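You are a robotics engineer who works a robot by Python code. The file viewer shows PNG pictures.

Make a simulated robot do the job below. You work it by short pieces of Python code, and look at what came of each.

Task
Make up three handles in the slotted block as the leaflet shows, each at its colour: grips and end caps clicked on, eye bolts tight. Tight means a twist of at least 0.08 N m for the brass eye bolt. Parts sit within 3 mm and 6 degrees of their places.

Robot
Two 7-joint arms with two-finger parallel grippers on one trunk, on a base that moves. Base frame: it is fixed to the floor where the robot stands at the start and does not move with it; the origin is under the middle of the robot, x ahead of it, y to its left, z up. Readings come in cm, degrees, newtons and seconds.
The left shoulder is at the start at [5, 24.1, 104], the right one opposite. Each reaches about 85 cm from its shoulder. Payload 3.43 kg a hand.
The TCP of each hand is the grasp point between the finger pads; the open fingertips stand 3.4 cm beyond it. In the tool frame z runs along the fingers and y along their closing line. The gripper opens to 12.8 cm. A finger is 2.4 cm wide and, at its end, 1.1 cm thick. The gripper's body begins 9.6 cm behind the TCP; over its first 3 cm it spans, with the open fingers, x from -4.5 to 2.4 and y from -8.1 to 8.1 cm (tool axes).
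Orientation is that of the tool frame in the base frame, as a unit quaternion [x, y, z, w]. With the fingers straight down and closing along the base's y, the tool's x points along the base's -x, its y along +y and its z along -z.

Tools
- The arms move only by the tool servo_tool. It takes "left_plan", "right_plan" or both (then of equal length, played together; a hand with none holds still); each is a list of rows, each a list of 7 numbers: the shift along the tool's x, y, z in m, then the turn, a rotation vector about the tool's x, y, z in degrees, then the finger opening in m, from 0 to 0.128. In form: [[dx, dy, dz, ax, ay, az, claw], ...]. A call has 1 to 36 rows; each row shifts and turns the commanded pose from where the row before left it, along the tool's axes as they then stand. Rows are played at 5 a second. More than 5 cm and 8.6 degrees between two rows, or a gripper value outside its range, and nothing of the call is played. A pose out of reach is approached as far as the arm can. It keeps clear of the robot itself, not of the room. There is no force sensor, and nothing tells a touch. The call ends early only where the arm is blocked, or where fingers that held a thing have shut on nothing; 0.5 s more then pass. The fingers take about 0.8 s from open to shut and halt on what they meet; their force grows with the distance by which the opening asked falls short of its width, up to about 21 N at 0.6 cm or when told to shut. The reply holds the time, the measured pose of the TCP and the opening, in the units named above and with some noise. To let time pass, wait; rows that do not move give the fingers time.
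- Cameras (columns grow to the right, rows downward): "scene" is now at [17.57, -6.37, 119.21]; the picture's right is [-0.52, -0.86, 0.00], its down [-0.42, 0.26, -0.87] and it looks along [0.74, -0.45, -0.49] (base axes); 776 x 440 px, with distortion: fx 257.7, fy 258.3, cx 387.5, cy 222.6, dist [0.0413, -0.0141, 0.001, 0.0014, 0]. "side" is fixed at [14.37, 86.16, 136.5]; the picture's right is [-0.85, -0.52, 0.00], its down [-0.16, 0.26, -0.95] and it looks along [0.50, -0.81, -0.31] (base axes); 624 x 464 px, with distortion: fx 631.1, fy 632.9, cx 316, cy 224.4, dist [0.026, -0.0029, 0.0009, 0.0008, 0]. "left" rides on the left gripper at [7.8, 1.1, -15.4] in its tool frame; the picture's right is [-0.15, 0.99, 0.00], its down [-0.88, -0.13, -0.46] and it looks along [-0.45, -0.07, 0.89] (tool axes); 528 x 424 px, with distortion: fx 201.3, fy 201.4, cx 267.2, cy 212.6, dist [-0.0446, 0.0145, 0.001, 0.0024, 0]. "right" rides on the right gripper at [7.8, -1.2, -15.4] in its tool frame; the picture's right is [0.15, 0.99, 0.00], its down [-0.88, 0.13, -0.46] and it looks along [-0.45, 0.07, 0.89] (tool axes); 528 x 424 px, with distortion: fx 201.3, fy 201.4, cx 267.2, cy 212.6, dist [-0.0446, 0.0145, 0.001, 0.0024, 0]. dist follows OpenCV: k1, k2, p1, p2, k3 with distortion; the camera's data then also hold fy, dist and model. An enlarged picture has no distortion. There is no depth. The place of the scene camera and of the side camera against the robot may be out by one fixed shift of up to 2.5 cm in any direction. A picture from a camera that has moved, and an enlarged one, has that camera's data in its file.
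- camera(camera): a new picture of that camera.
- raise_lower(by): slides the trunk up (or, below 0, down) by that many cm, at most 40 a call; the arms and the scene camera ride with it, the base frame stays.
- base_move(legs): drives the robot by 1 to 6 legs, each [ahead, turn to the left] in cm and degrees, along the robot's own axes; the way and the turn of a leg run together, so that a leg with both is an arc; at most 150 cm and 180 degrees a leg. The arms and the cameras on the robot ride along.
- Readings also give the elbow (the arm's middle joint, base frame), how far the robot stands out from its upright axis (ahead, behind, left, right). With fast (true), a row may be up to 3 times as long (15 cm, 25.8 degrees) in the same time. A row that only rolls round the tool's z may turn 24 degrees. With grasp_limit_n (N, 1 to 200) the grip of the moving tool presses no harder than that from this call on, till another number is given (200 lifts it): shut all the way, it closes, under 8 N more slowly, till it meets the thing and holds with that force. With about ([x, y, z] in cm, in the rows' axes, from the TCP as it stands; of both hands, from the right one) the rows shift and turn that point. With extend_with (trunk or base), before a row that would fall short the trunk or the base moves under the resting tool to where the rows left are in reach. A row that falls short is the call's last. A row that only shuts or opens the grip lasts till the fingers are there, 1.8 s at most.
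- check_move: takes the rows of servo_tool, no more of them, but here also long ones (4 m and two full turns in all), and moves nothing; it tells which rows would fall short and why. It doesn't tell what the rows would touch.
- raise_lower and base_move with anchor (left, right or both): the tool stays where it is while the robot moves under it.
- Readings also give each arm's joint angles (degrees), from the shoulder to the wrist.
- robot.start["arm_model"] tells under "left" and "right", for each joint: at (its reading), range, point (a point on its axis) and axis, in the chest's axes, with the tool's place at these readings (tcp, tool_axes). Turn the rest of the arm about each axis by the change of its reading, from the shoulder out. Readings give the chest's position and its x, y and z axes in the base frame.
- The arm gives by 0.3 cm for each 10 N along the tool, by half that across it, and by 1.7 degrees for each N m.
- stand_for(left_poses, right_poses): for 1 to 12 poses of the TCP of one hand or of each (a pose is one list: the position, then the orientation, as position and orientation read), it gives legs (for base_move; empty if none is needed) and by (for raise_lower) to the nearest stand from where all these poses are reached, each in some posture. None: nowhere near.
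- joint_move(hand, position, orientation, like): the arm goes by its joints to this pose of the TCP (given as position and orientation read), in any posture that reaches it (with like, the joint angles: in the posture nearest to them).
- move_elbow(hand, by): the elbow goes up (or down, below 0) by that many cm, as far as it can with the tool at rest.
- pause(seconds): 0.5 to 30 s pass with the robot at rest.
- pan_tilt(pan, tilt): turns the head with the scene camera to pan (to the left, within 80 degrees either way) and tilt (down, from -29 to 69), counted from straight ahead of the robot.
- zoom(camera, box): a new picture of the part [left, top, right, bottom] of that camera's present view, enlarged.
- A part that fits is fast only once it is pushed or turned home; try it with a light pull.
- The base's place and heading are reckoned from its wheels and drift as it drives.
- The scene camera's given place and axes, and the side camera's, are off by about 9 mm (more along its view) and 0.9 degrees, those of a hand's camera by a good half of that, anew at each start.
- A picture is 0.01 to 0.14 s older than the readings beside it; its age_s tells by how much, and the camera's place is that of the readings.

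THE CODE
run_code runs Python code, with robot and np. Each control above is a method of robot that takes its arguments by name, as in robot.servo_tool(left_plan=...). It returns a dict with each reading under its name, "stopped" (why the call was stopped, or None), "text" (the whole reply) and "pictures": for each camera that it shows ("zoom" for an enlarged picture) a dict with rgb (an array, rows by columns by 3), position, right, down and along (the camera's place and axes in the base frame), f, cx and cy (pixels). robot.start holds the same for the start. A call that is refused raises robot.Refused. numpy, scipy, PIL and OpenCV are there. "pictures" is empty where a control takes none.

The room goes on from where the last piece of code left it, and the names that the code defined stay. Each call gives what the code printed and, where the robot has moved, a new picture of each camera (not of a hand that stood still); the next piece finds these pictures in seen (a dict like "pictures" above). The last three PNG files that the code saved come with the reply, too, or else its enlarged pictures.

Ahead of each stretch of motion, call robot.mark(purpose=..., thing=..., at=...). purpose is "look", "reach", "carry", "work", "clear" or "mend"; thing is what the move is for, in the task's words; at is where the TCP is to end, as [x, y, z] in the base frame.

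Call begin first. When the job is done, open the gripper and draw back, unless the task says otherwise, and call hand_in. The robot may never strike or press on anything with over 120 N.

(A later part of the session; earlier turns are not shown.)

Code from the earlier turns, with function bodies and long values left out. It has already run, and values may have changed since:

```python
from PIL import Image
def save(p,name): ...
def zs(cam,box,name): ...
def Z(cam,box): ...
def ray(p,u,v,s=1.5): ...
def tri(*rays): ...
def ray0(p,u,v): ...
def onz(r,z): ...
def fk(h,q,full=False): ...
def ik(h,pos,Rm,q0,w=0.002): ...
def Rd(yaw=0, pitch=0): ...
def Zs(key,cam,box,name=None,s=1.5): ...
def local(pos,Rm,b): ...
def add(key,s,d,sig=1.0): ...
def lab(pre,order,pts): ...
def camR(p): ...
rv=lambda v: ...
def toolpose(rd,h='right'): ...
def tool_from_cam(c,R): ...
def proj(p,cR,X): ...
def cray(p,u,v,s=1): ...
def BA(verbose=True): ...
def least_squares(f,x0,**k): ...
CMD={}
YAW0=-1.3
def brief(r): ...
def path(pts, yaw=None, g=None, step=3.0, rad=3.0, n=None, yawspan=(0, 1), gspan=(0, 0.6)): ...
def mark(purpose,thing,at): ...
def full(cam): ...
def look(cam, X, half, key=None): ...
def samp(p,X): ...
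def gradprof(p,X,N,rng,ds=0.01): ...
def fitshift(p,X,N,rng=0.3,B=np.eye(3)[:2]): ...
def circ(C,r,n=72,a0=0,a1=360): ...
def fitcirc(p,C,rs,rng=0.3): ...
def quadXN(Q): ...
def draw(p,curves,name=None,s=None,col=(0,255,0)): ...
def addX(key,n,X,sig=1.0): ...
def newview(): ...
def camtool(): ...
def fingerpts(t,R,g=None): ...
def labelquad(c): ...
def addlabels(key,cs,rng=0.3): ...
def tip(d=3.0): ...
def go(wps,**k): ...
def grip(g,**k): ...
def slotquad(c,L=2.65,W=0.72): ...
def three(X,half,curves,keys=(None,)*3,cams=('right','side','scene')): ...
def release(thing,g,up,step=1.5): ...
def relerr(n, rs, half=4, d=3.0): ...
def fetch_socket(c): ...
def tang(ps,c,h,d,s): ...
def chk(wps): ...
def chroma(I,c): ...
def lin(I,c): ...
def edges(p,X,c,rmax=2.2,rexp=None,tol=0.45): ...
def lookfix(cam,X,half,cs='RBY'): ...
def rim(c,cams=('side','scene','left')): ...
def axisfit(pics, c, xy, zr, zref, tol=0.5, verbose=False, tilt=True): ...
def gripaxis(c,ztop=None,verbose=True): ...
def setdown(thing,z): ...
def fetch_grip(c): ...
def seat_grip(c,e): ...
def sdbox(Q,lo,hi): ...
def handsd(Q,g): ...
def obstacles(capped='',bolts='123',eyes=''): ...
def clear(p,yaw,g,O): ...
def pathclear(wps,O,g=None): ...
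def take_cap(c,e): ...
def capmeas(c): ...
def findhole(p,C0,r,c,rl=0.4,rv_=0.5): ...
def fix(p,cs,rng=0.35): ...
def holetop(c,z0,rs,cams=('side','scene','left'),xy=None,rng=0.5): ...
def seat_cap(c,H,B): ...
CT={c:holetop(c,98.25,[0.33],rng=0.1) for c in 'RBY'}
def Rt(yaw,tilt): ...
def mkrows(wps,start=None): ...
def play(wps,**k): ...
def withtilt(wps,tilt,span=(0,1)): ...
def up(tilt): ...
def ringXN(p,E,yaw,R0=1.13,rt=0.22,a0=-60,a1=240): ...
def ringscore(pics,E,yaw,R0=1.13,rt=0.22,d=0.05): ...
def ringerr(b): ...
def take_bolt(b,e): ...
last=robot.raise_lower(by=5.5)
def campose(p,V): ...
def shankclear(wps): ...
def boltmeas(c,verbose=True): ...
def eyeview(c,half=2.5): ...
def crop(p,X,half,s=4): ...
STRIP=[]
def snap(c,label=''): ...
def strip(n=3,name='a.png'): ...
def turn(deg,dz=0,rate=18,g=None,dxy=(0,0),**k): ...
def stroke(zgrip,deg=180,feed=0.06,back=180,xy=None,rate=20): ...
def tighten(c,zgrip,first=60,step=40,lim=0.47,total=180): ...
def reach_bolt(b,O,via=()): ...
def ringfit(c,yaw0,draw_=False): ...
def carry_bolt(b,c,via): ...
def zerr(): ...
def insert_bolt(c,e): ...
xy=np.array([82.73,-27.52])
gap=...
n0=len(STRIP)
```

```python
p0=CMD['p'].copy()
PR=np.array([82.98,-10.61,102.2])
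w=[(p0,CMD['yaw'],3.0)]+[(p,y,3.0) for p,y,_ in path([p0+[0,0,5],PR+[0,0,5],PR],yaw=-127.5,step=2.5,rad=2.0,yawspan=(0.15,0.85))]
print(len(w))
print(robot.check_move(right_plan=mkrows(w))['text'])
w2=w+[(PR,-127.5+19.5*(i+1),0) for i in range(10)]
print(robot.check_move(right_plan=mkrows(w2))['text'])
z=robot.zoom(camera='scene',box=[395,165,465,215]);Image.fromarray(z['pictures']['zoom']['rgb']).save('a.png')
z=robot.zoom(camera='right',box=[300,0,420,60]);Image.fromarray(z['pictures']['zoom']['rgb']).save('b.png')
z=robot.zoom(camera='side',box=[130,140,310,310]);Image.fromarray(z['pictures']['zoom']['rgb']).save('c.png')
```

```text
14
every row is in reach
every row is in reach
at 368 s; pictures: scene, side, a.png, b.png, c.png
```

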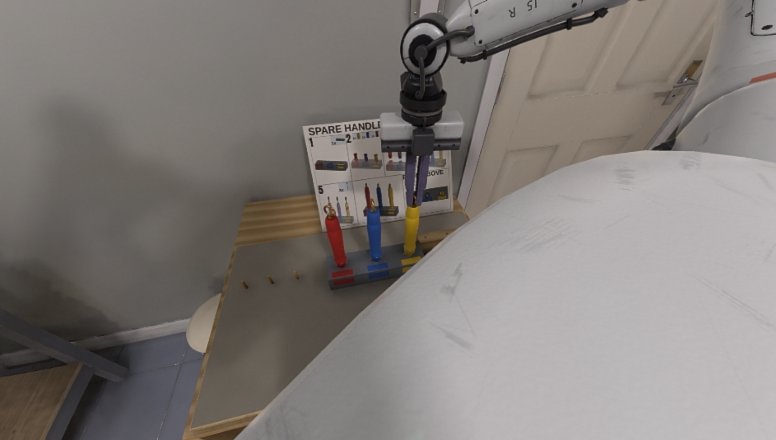

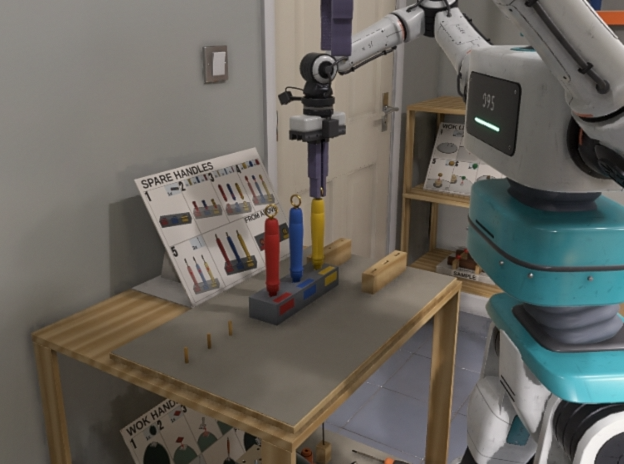

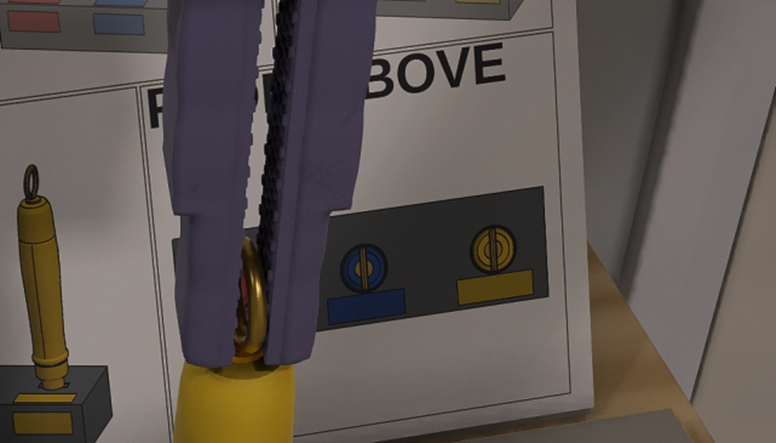

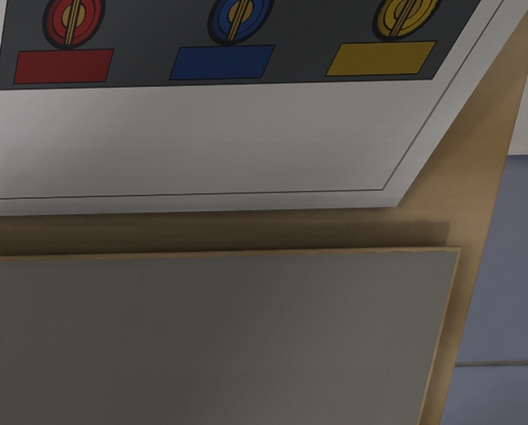

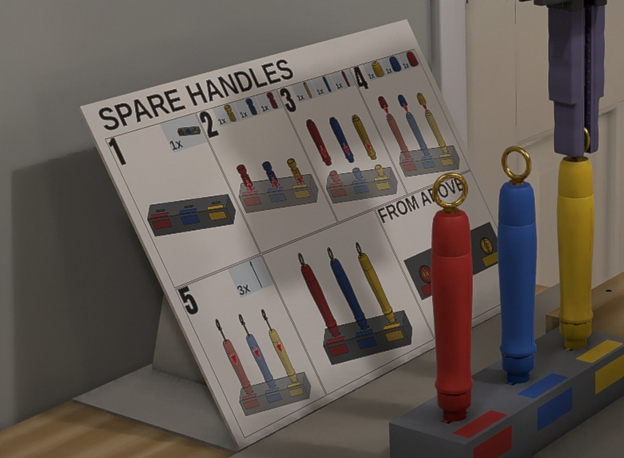

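```python
release('eye bolt of the yellow handle',3.0,3.7,step=2)
O=obstacles('RBY','','BY')
PR=np.array([83.0,-10.61,102.3])
w=path([[82.8,-25,106.9],[*PR[:2],106.9],PR],yaw=-127.5,g=4.0,step=2.5,rad=[1.5,1.8],yawspan=(0,0.72))
pathclear(w,O);print([(np.round(p,1),round(y)) for p,y,_ in w])
chk(w)
mark('mend','eye bolt of the red handle',PR)
go(w);snap('R');strip(1)
ringfit('Y',YAW0)
p=look('right',CT['R']+[0,0,1.6],4);Image.fromarray(p['rgb']).save('b.png')
p=look('left',CT['R']+[0,0,1.6],4);Image.fromarray(p['rgb']).save('c.png')
```

```text
t 370.0 pos [ 82.61 -27.67 105.78] cmd [ 82.73 -27.52 105.92] yaw 168.9 tilt [0.02 0.23] gap 3.0 q [-4.0, 119.3, -2.1, 114.4, -64.9, 72.7, 68.4] chest [28.76, -14.41, 122.52]  
   cam-tool [ 82.52 -27.57 105.8 ] err [-0.21 -0.05 -0.12] tilt [-0.02  0.2 ] yaw 168.87
clearance [1.3, 1.6, 2.0, 2.1, 2.1, 2.1, 2.1, 3.1, 3.0, 1.6, 1.0] (1.0, 'gR', 'f2')
[(array([ 82.8, -26.8, 106.2]), -183), (array([ 82.8, -25.3, 106.7]), -175), (array([ 82.8, -23. , 106.9]), -167), (array([ 82.9, -20.7, 106.9]), -159), (array([ 82.9, -18.3, 106.9]), -151), (array([ 82.9, -16. , 106.9]), -143), (array([ 83. , -13.7, 106.9]), -135), (array([ 83. , -11.4, 106.7]), -128), (array([ 83. , -10.6, 104.6]), -128), (array([ 83. , -10.6, 103.1]), -128), (array([ 83. , -10.6, 102.3]), -128)]
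t 372.6 pos [ 82.84 -10.62 102.17] cmd [ 83.   -10.61 102.3 ] yaw -127.4 tilt [ 0.2  -0.15] gap 3.89 q [-46.8, 136.7, 35.8, 102.5, -62.8, 65.4, 22.1] chest [28.69, -14.54, 122.49]  
   cam-tool [ 82.79 -10.6  102.13] err [-0.21  0.01 -0.17] tilt [ 0.15 -0.16] yaw -127.50
   eye Y [ 82.57 -27.4   99.85] yaw -1.7 score 20.1
at 373 s; pictures: scene, right, side, a.png, b.png, c.png
```

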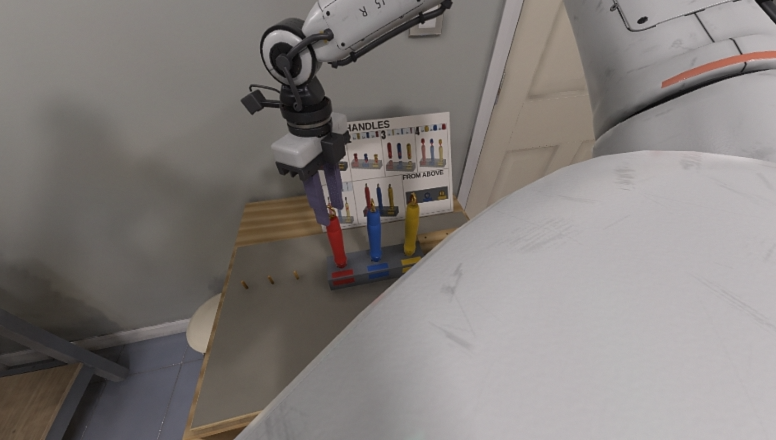

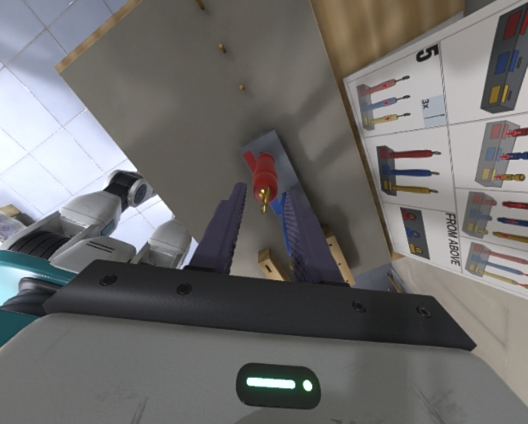

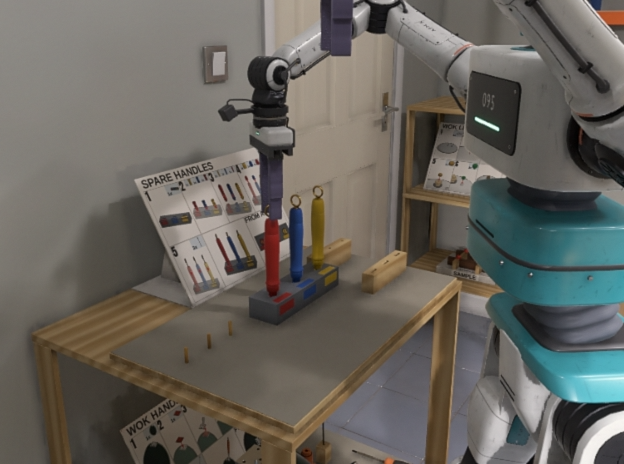

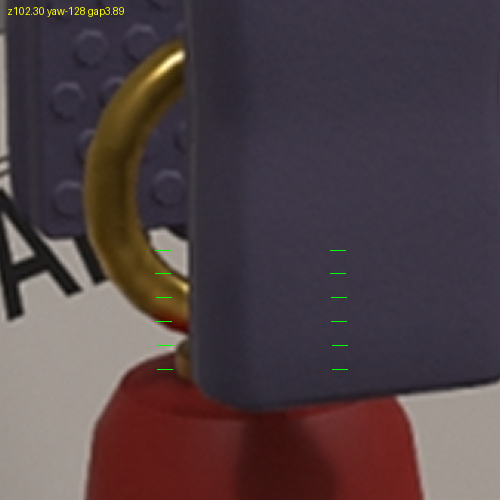

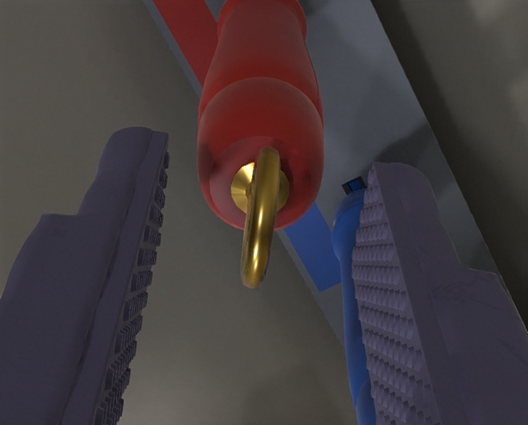

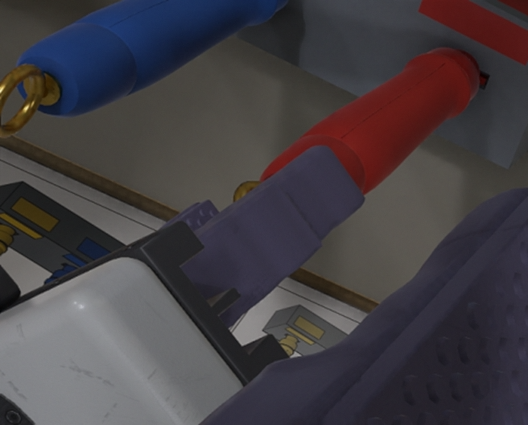

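```python
PR=np.array([83.07,-10.58,102.28])
y0=CMD['yaw']
r=go([(PR,y0,4.0),(PR,y0,0),(PR,y0+8,0),(PR,y0+18,0)]);snap('R')
if r['right_finger_gap']<0.47:
    r=turn(-162,0.05,rate=21);snap('R')
strip(2);print(last['text'])
```

```text
t 376.0 pos [ 82.87 -10.62 102.19] cmd [ 83.07 -10.58 102.28] yaw -109.8 tilt [-0.13  0.19] gap 0.39 q [-47.9, 135.4, 37.7, 102.4, -64.0, 66.6, 4.7] chest [28.68, -14.53, 122.49]  
   cam-tool [ 82.83 -10.56 102.06] err [-0.24  0.02 -0.22] tilt [-0.01  0.16] yaw -109.82
t 378.2 pos [ 82.91 -10.6  102.19] cmd [ 83.07 -10.58 102.33] yaw 52.5 tilt [-0.1  -0.05] gap 0.39 q [-54.5, 130.8, 48.0, 102.2, -70.1, 72.9, -154.7] chest [28.67, -14.52, 122.51]  
   cam-tool [ 82.87 -10.53 102.18] err [-0.2   0.05 -0.15] tilt [-0.09  0.21] yaw 52.44
t: 378.2
left_position: [58.05, 8.76, 134.35]
left_orientation: [-0.312, 0.95, -0.001, 0.0]
left_finger_gap: 12.83
left_joint angles: [133.6, 7.6, -83.5, 67.3, -51.5, 114.9, -108.7]
left_elbow: [35.43, 22.7, 144.01]
right_position: [82.91, -10.6, 102.19]
right_orientation: [-0.442, 0.897, 0.0, -0.001]
right_finger_gap: 0.39
right_joint angles: [-54.5, 130.8, 48.0, 102.2, -70.1, 72.9, -154.7]
right_elbow: [74.88, -38.21, 134.35]
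right joints allow a turn about the tool's z of: [330.0, -20.0]
trunk travel left (down, up): [-39.7, 0.4]
robot x, y, heading: [28.74, -14.83, 36.1]
stands out: [50.8, 28.0, 32.7, 54.0]
chest position: [28.67, -14.52, 122.51]
chest axes: [[0.8074, 0.59, -0.0001], [-0.59, 0.8074, -0.0002], [-0.0001, 0.0002, 1.0]]
head pan, tilt: [-50.0, 44.9]
at 378 s; pictures: scene, right, side, a.png
```

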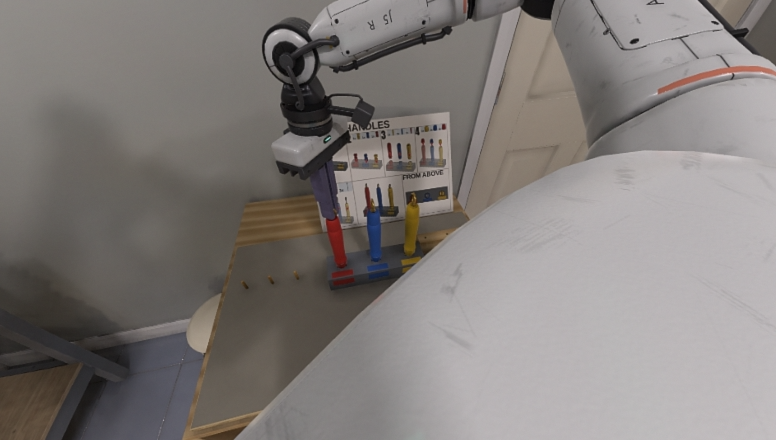

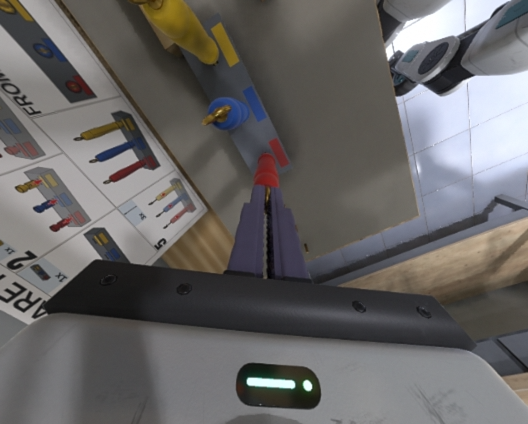

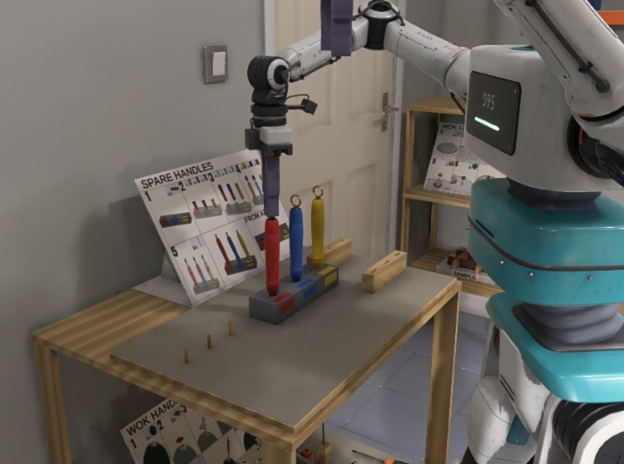

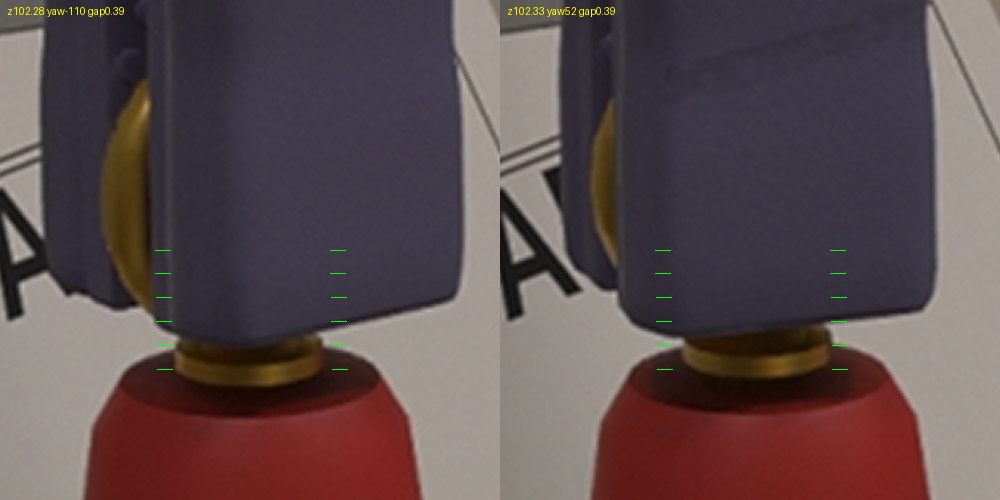

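```python
def unstroke(zgrip,deg=170,xy=None,rate=22.5,feed=0.04):
    p0=CMD['p'].copy();y0=CMD['yaw'];p1=np.array([*(p0[:2] if xy is None else xy),zgrip])
    w=[(p0,y0,4.0)]+[(p0+(p1-p0)*min(1,(i+1)/3),y0-180*(i+1)/8,4.0) for i in range(8)]+[(p1,y0-180,0)]
    n=int(np.ceil(deg/rate));w+=[(p1+[0,0,feed*deg/180*(i+1)/n],y0-180+deg*(i+1)/n,0) for i in range(n)]
    return go(w)
tot=180
for i in range(4):
    r=unstroke(102.25+tot/3600);tot+=170;snap('R');print('zerr',zerr(),tot)
    if r['right_finger_gap']>0.47 or r['stopped']: break
strip(4)
```

```text
t 385.6 pos [ 82.89 -10.61 102.14] cmd [ 83.07 -10.58 102.34] yaw 42.5 tilt [0.09 0.4 ] gap 0.39 q [-54.7, 130.3, 48.5, 102.5, -70.7, 73.0, -144.4] chest [28.68, -14.56, 122.51]  
   cam-tool [ 83.   -10.52 102.13] err [-0.07  0.06 -0.21] tilt [0.19 0.21] yaw 42.46
zerr -0.2032421630978689 350
t 392.4 pos [ 82.87 -10.59 102.17] cmd [ 83.07 -10.58 102.39] yaw 32.6 tilt [-0.21  0.3 ] gap 0.39 q [-52.9, 131.4, 45.8, 102.3, -68.8, 71.7, -135.6] chest [28.71, -14.31, 122.54]  
   cam-tool [ 82.92 -10.37 102.11] err [-0.15  0.21 -0.28] tilt [-0.21  0.22] yaw 32.77
zerr -0.2459204560992987 520
t 399.3 pos [ 82.92 -10.51 102.26] cmd [ 83.07 -10.58 102.43] yaw 22.5 tilt [-0.07  0.34] gap 0.39 q [-54.5, 130.5, 48.1, 102.3, -70.2, 72.9, -124.8] chest [28.88, -14.46, 122.6]  
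   cam-tool [ 82.87 -10.48 102.24] err [-0.2  0.1 -0.2] tilt [-0.01  0.23] yaw 22.53
zerr -0.1843225693051238 690
t 406.2 pos [ 82.91 -10.56 102.23] cmd [ 83.07 -10.58 102.48] yaw 12.5 tilt [0.22 0.14] gap 0.39 q [-54.1, 130.7, 47.7, 102.5, -70.2, 72.8, -114.7] chest [28.69, -14.61, 122.57]  
   cam-tool [ 82.87 -10.52 102.25] err [-0.2   0.06 -0.23] tilt [0.11 0.11] yaw 12.55
zerr -0.23948010790887508 860
at 406 s; pictures: scene, right, side, a.png
```

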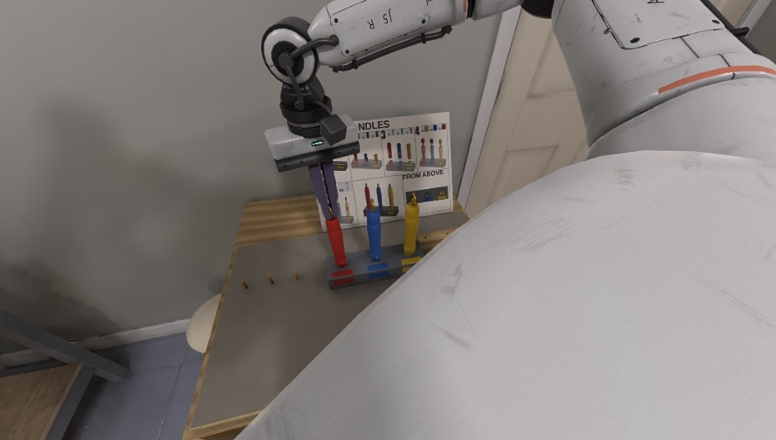

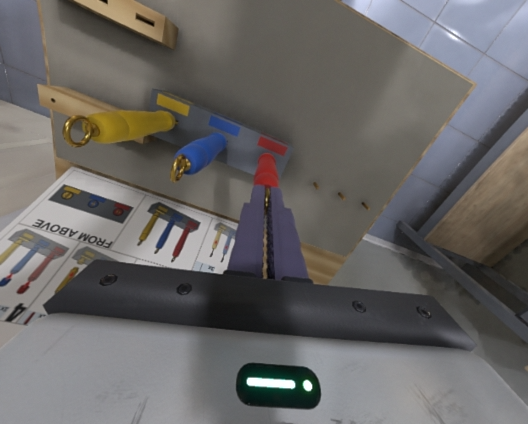

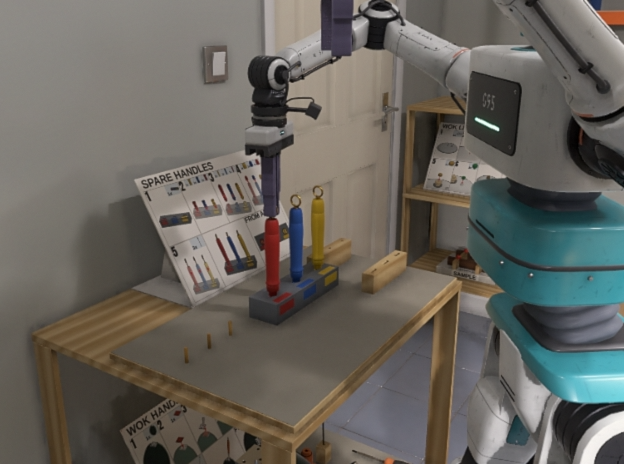

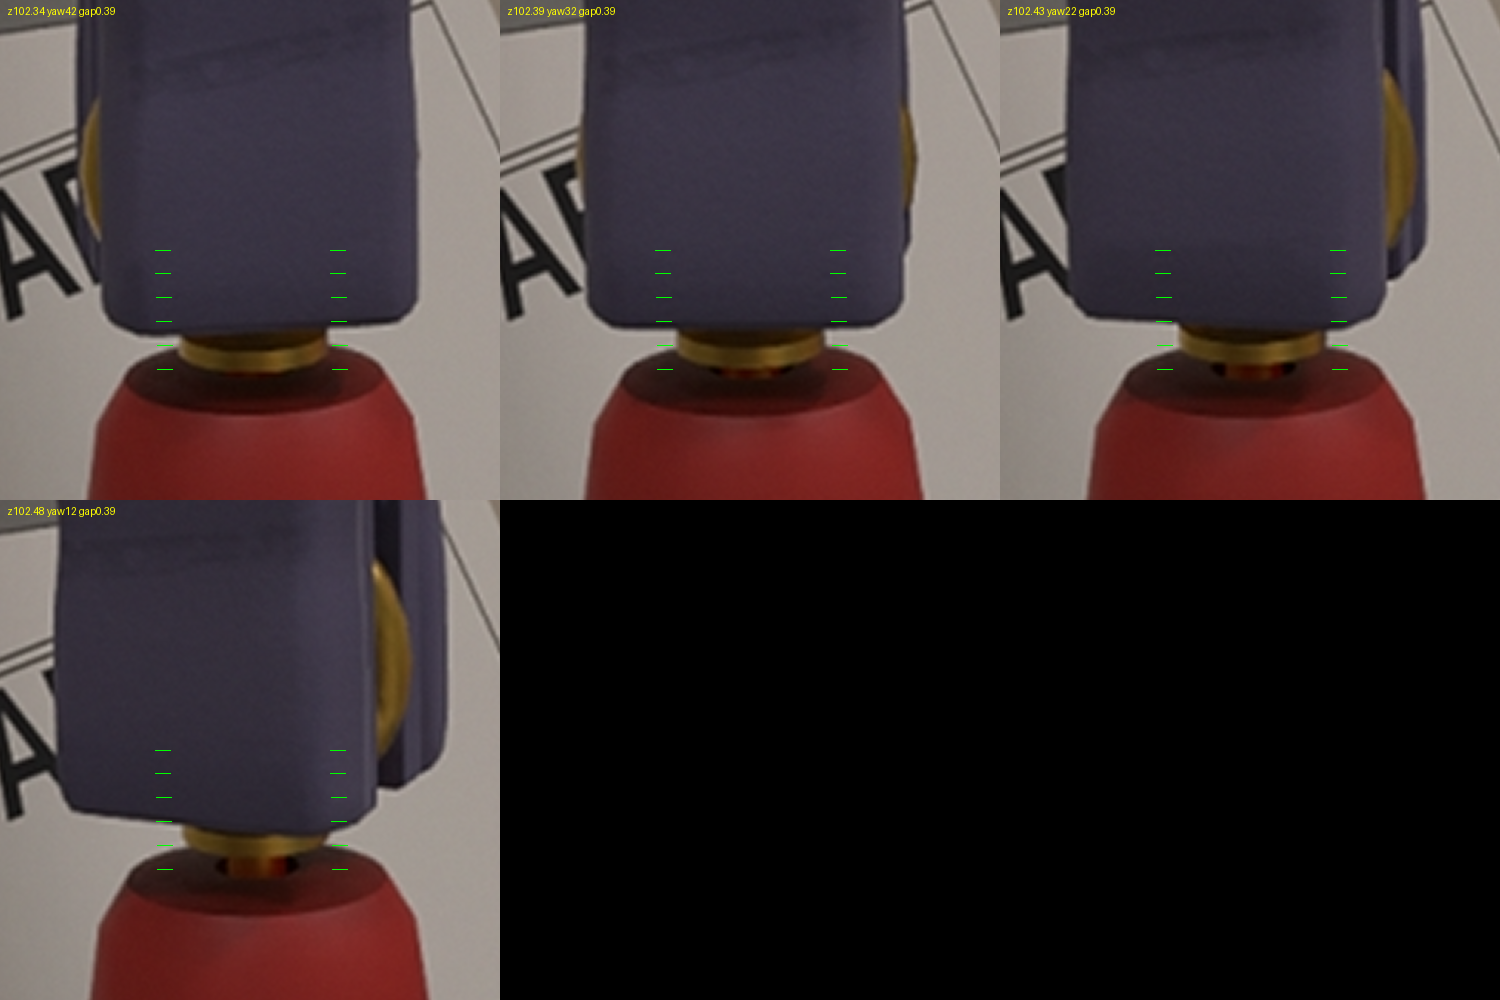

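```python
for i in range(3):
    r=unstroke(102.32+tot/3600,xy=[83.09,-10.58]);tot+=170;snap('R');print('zerr',zerr(),tot)
    if r['right_finger_gap']>0.47 or r['stopped']: break
else:
    d=1.2-(CMD['yaw']-180);r=unstroke(102.32+tot/3600,deg=d,feed=0.09);tot+=d;snap('R');print('zerr',zerr(),tot)
strip(4)
```

```text
t 412.9 pos [ 82.95 -10.51 102.28] cmd [ 83.09 -10.58 102.6 ] yaw 2.3 tilt [-0.    0.23] gap 0.39 q [-54.3, 130.6, 48.0, 102.3, -70.0, 73.0, -104.6] chest [28.71, -14.59, 122.53]  
   cam-tool [ 82.97 -10.51 102.19] err [-0.12  0.07 -0.41] tilt [-0.04  0.25] yaw 2.32
zerr -0.36084281791428907 1030
t 419.9 pos [ 82.94 -10.51 102.26] cmd [ 83.09 -10.58 102.64] yaw -7.8 tilt [-0.11  0.12] gap 0.39 q [-53.6, 131.1, 46.9, 102.3, -69.4, 72.3, -94.8] chest [28.71, -14.58, 122.56]  
   cam-tool [ 82.94 -10.48 102.13] err [-0.15  0.1  -0.51] tilt [0.02 0.06] yaw -7.88
zerr -0.4473649754018538 1200
t 426.6 pos [ 82.96 -10.52 102.3 ] cmd [ 83.09 -10.58 102.69] yaw -17.4 tilt [-0.19  0.26] gap 0.39 q [-53.3, 131.2, 46.5, 102.2, -69.2, 72.1, -85.5] chest [28.72, -14.59, 122.58]  
   cam-tool [ 82.92 -10.43 102.23] err [-0.17  0.15 -0.46] tilt [-0.09  0.19] yaw -17.24
zerr -0.424079040150275 1370
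t 434.6 pos [ 82.94 -10.69 102.23] cmd [ 83.09 -10.58 102.8 ] yaw 1.0 tilt [-0.12  0.23] gap 0.39 q [-54.0, 130.8, 47.5, 102.2, -69.7, 72.7, -103.8] chest [28.79, -14.45, 122.55]  
   cam-tool [ 83.05 -10.57 102.29] err [-0.04  0.01 -0.51] tilt [-0.09  0.2 ] yaw 1.15
zerr -0.5388439724366378 1568.7
at 435 s; pictures: scene, right, side, a.png
```

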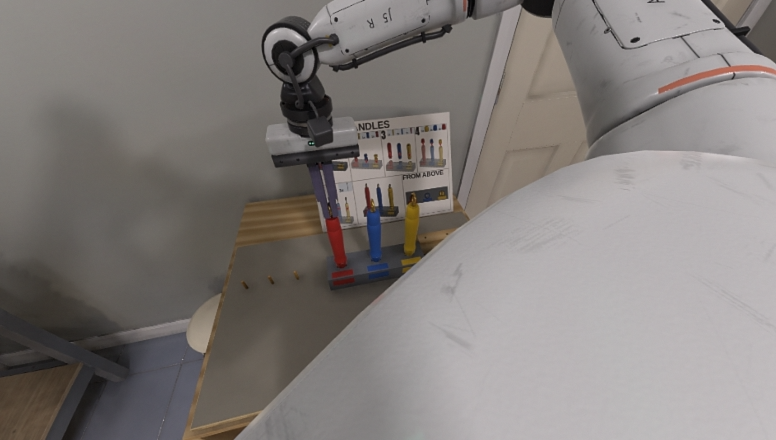

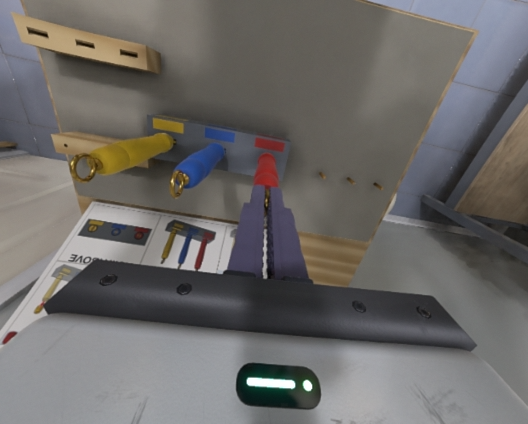

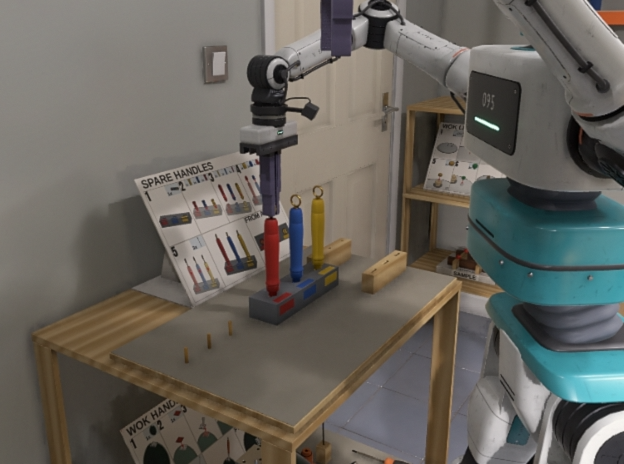

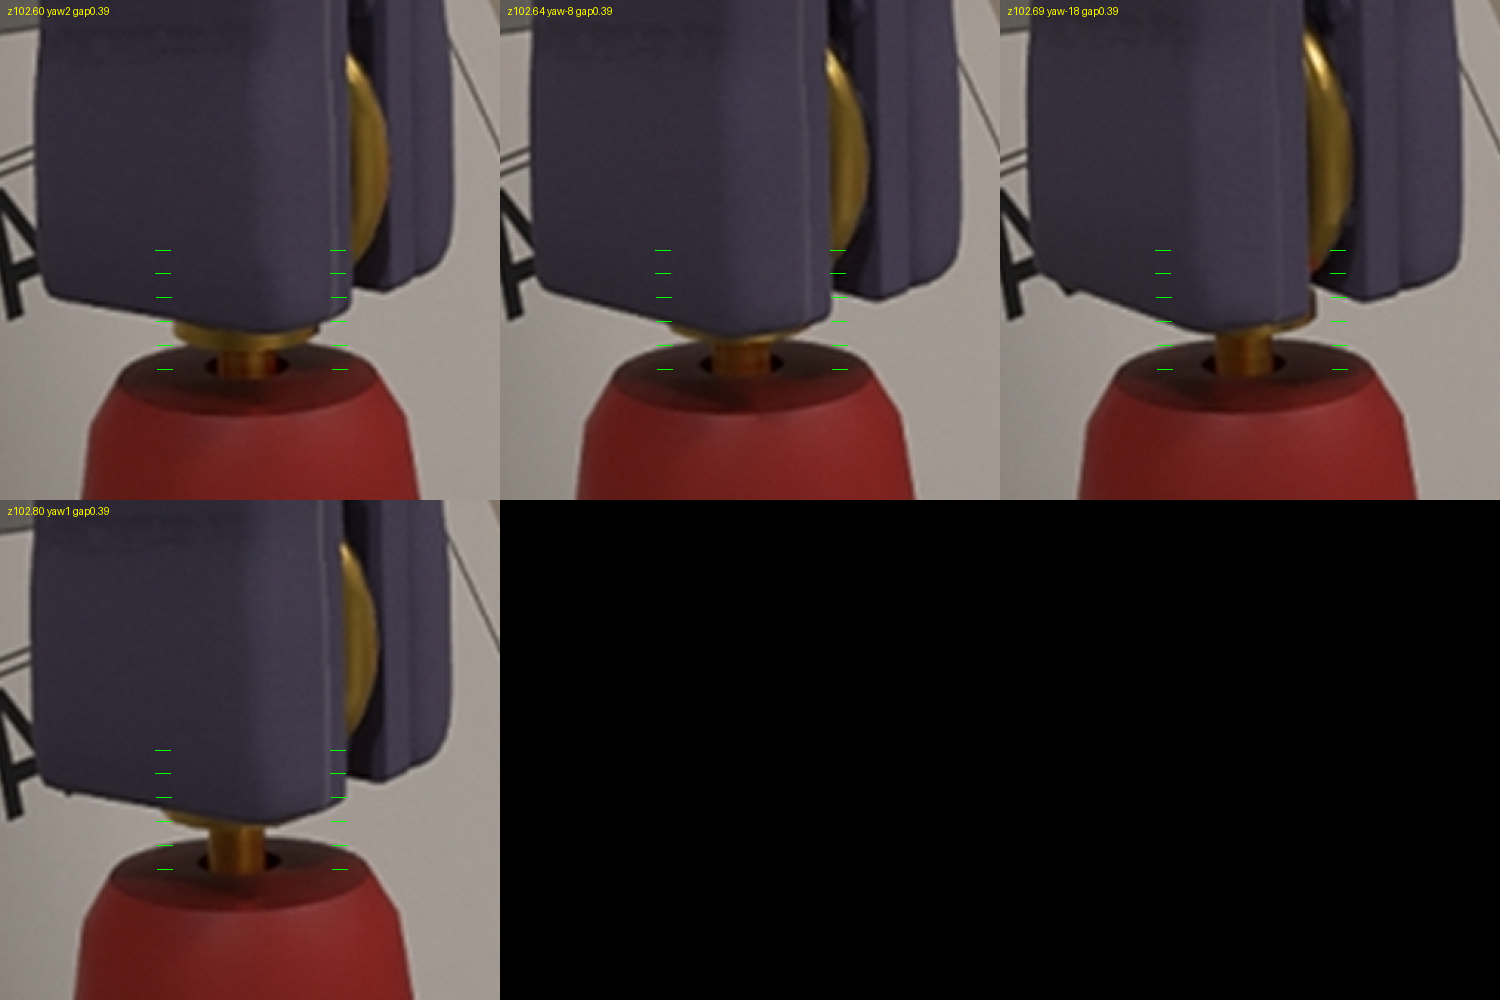

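```python
def basecrop(c):
    X=np.array([*CT[c][:2],83.2]);p=look('side',X,2.5);return crop(p,X,2.5)
b0=basecrop('R')
p0=CMD['p'].copy()
go([(p0+[-0.04,0,0.08],CMD['yaw'],0),(p0+[-0.08,0,0.16],CMD['yaw'],0)]);snap('R');strip(2)
b1=basecrop('R');b2=basecrop('B')
W=Image.new('RGB',(1500,500));[W.paste(b,(500*i,0)) for i,b in enumerate((b0,b1,b2))];W.save('b.png')
```

```text
t 435.4 pos [ 82.88 -10.67 102.48] cmd [ 83.01 -10.58 102.96] yaw 0.9 tilt [-0.    0.11] gap 0.39 q [-53.7, 130.8, 47.5, 102.3, -69.6, 72.9, -103.5] chest [28.77, -14.44, 122.55]  
   cam-tool [ 82.93 -10.53 102.53] err [-0.08  0.05 -0.43] tilt [-0.08  0.33] yaw 1.03
at 435 s; pictures: scene, side, a.png, b.png
```

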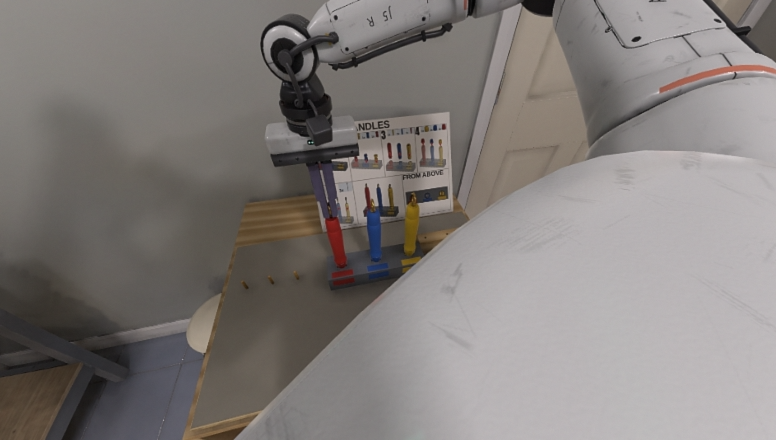

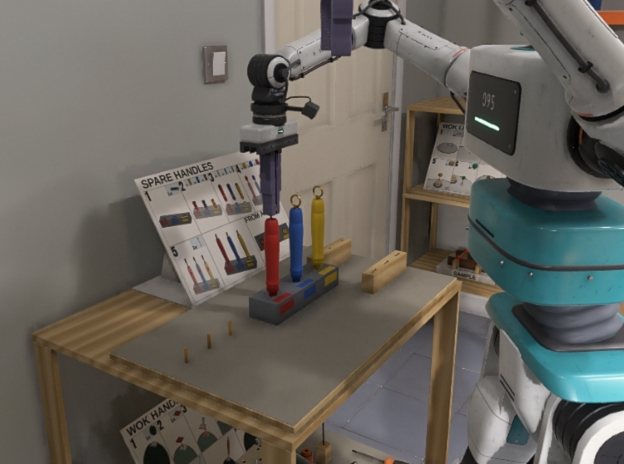

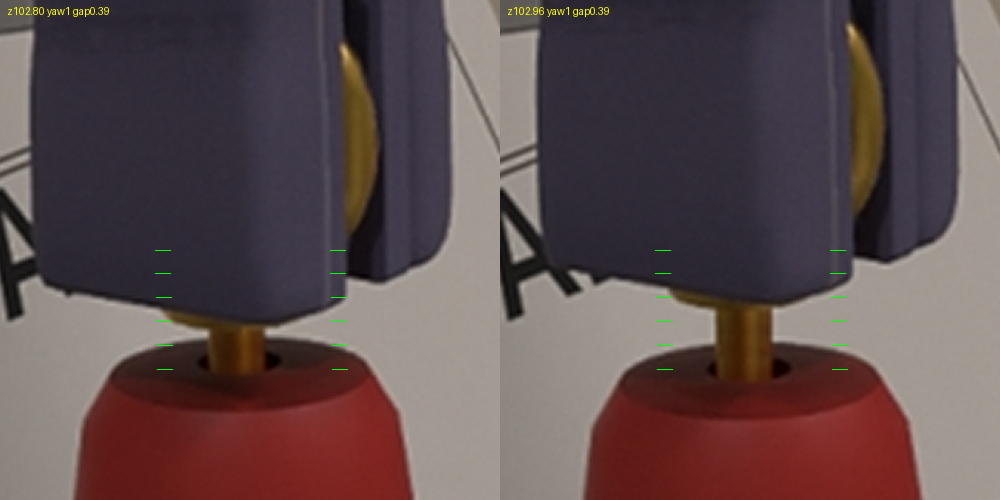

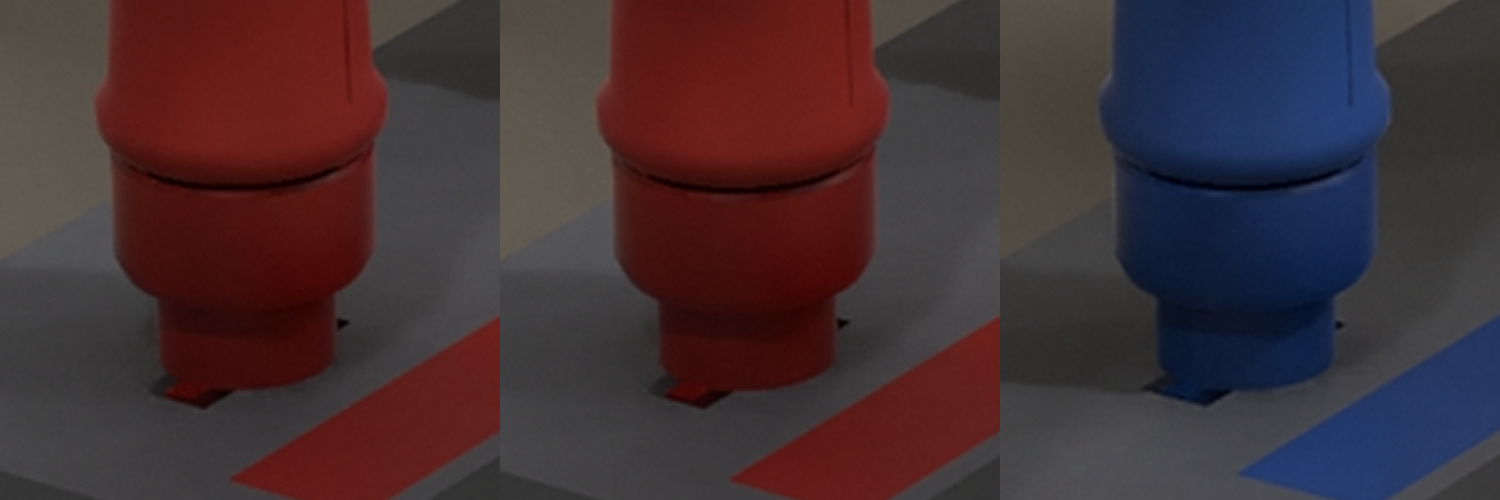

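```python
p0=CMD['p'].copy();xy=p0[:2]+[-0.03,0.02];y=CMD['yaw']
w=[(np.array([*xy,z]),y,0) for z in (103.25,103.5,103.45,103.15,102.85,102.66,102.57)]
chk(w+[(w[-1][0],y-262*(i+1)/13,0) for i in range(13)])
go(w);snap('R')
turn(262,-0.08,rate=21);snap('R');strip(3);print(zerr())
```

```text
t 437.0 pos [ 82.89 -10.56 102.3 ] cmd [ 82.98 -10.56 102.57] yaw 0.9 tilt [0.11 0.12] gap 0.39 q [-53.9, 131.0, 47.3, 102.3, -69.7, 72.5, -103.4] chest [28.68, -14.48, 122.62]  
   cam-tool [ 82.91 -10.41 102.21] err [-0.07  0.15 -0.36] tilt [-0.06  0.13] yaw 1.04
t 440.0 pos [ 82.89 -10.47 102.12] cmd [ 82.98 -10.56 102.49] yaw 99.2 tilt [ 0.25 -0.06] gap 0.39 q [-43.6, 140.4, 30.1, 102.4, -58.0, 61.5, 152.7] chest [28.76, -14.5, 122.52]  
   cam-tool [ 82.83 -10.5  102.17] err [-0.15  0.06 -0.32] tilt [0.21 0.01] yaw 99.17
-0.34390295560002926
at 440 s; pictures: scene, right, side, a.png
```

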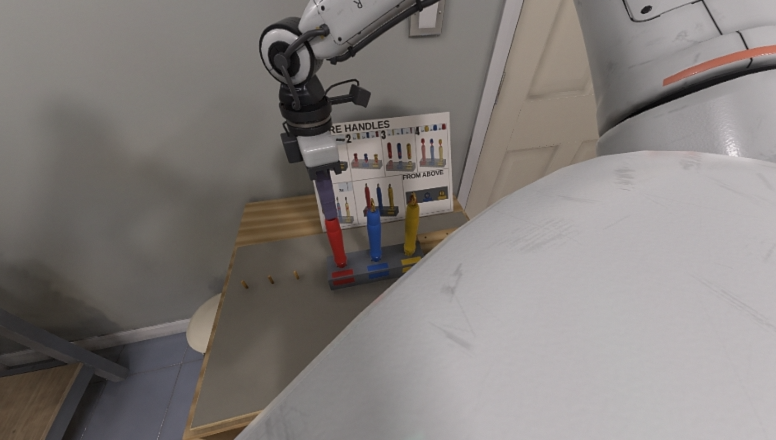

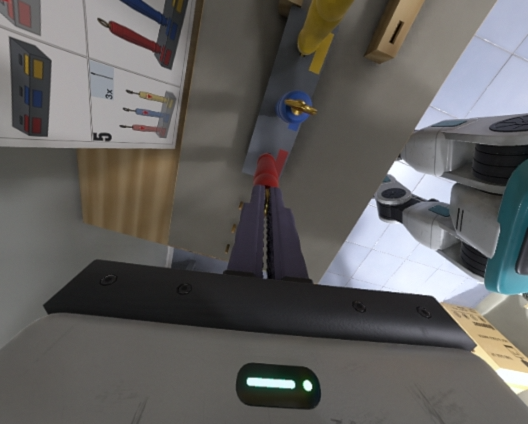

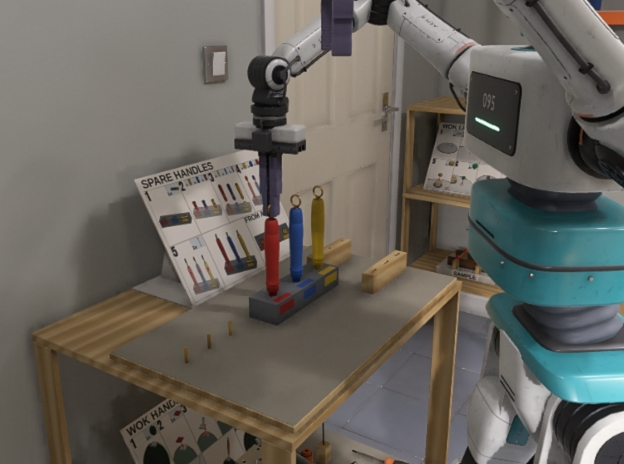

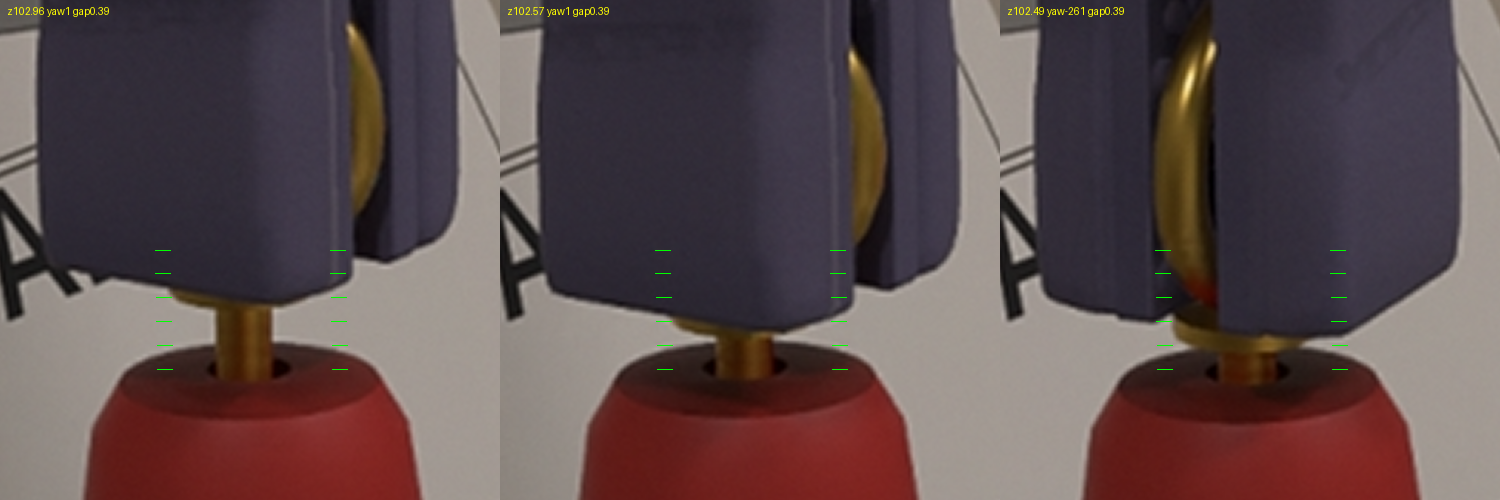

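```python
gap=0.345;ze=-0.42
for i in range(6):
    r=stroke(102.03+gap-ze,feed=0.05,rate=22.5,xy=[83.01,-10.58]);gap-=0.05;snap('R');e=zerr();ze=0.4*ze+0.6*e;print('zerr',e)
    if r['right_finger_gap']>0.47 or r['stopped']: break
strip(6)
```

```text
t 447.1 pos [ 82.91 -10.48 102.12] cmd [ 83.01 -10.58 102.75] yaw 99.2 tilt [ 0. -0.] gap 0.39 q [-44.8, 138.7, 32.5, 102.3, -59.9, 63.4, 153.6] chest [28.68, -14.41, 122.45]  
   cam-tool [ 82.74 -10.5  102.32] err [-0.27  0.08 -0.43] tilt [ 0.03 -0.02] yaw 99.43
zerr -0.5268434304177845
t 454.0 pos [ 82.92 -10.46 102.09] cmd [ 83.01 -10.58 102.76] yaw 99.1 tilt [ 0. -0.] gap 0.39 q [-44.5, 139.2, 31.8, 102.3, -59.3, 62.7, 153.5] chest [28.72, -14.36, 122.55]  
   cam-tool [ 82.75 -10.48 102.28] err [-0.26  0.1  -0.48] tilt [0.03 0.01] yaw 99.24
zerr -0.574060993286551
t 461.5 pos [ 82.94 -10.51 102.09] cmd [ 83.01 -10.58 102.76] yaw 98.9 tilt [0.07 0.09] gap 0.39 q [-43.1, 140.8, 29.1, 102.3, -57.1, 60.8, 152.2] chest [28.71, -14.37, 122.54]  
   cam-tool [ 82.81 -10.52 102.13] err [-0.2   0.06 -0.63] tilt [0.02 0.26] yaw 98.83
zerr -0.651682519953269
t 469.1 pos [ 82.93 -10.5  102.07] cmd [ 83.01 -10.58 102.78] yaw 99.2 tilt [-0.01  0.16] gap 0.39 q [-44.6, 139.0, 32.0, 102.3, -59.5, 62.8, 153.5] chest [28.71, -14.37, 122.51]  
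   cam-tool [ 82.78 -10.53 102.11] err [-0.23  0.05 -0.67] tilt [0.12 0.21] yaw 99.05
zerr -0.689730519055658
t 476.2 pos [ 82.88 -10.64 102.11] cmd [ 83.01 -10.58 102.78] yaw 98.9 tilt [-0.17  0.15] gap 0.39 q [-43.2, 140.9, 29.1, 102.3, -57.1, 60.8, 152.2] chest [28.71, -14.37, 122.54]  
   cam-tool [ 82.79 -10.53 102.08] err [-0.22  0.05 -0.7 ] tilt [0.02 0.18] yaw 98.90
zerr -0.6849455125989721
t 482.9 pos [ 82.89 -10.51 102.06] cmd [ 83.01 -10.58 102.75] yaw 99.0 tilt [-0.16 -0.01] gap 0.39 q [-44.4, 139.7, 31.0, 102.3, -58.8, 62.0, 153.3] chest [28.71, -14.34, 122.6]  
   cam-tool [ 82.78 -10.43 101.98] err [-0.23  0.15 -0.76] tilt [-0.13 -0.09] yaw 98.99
zerr -0.7263986758444076
at 483 s; pictures: scene, side, a.png
```

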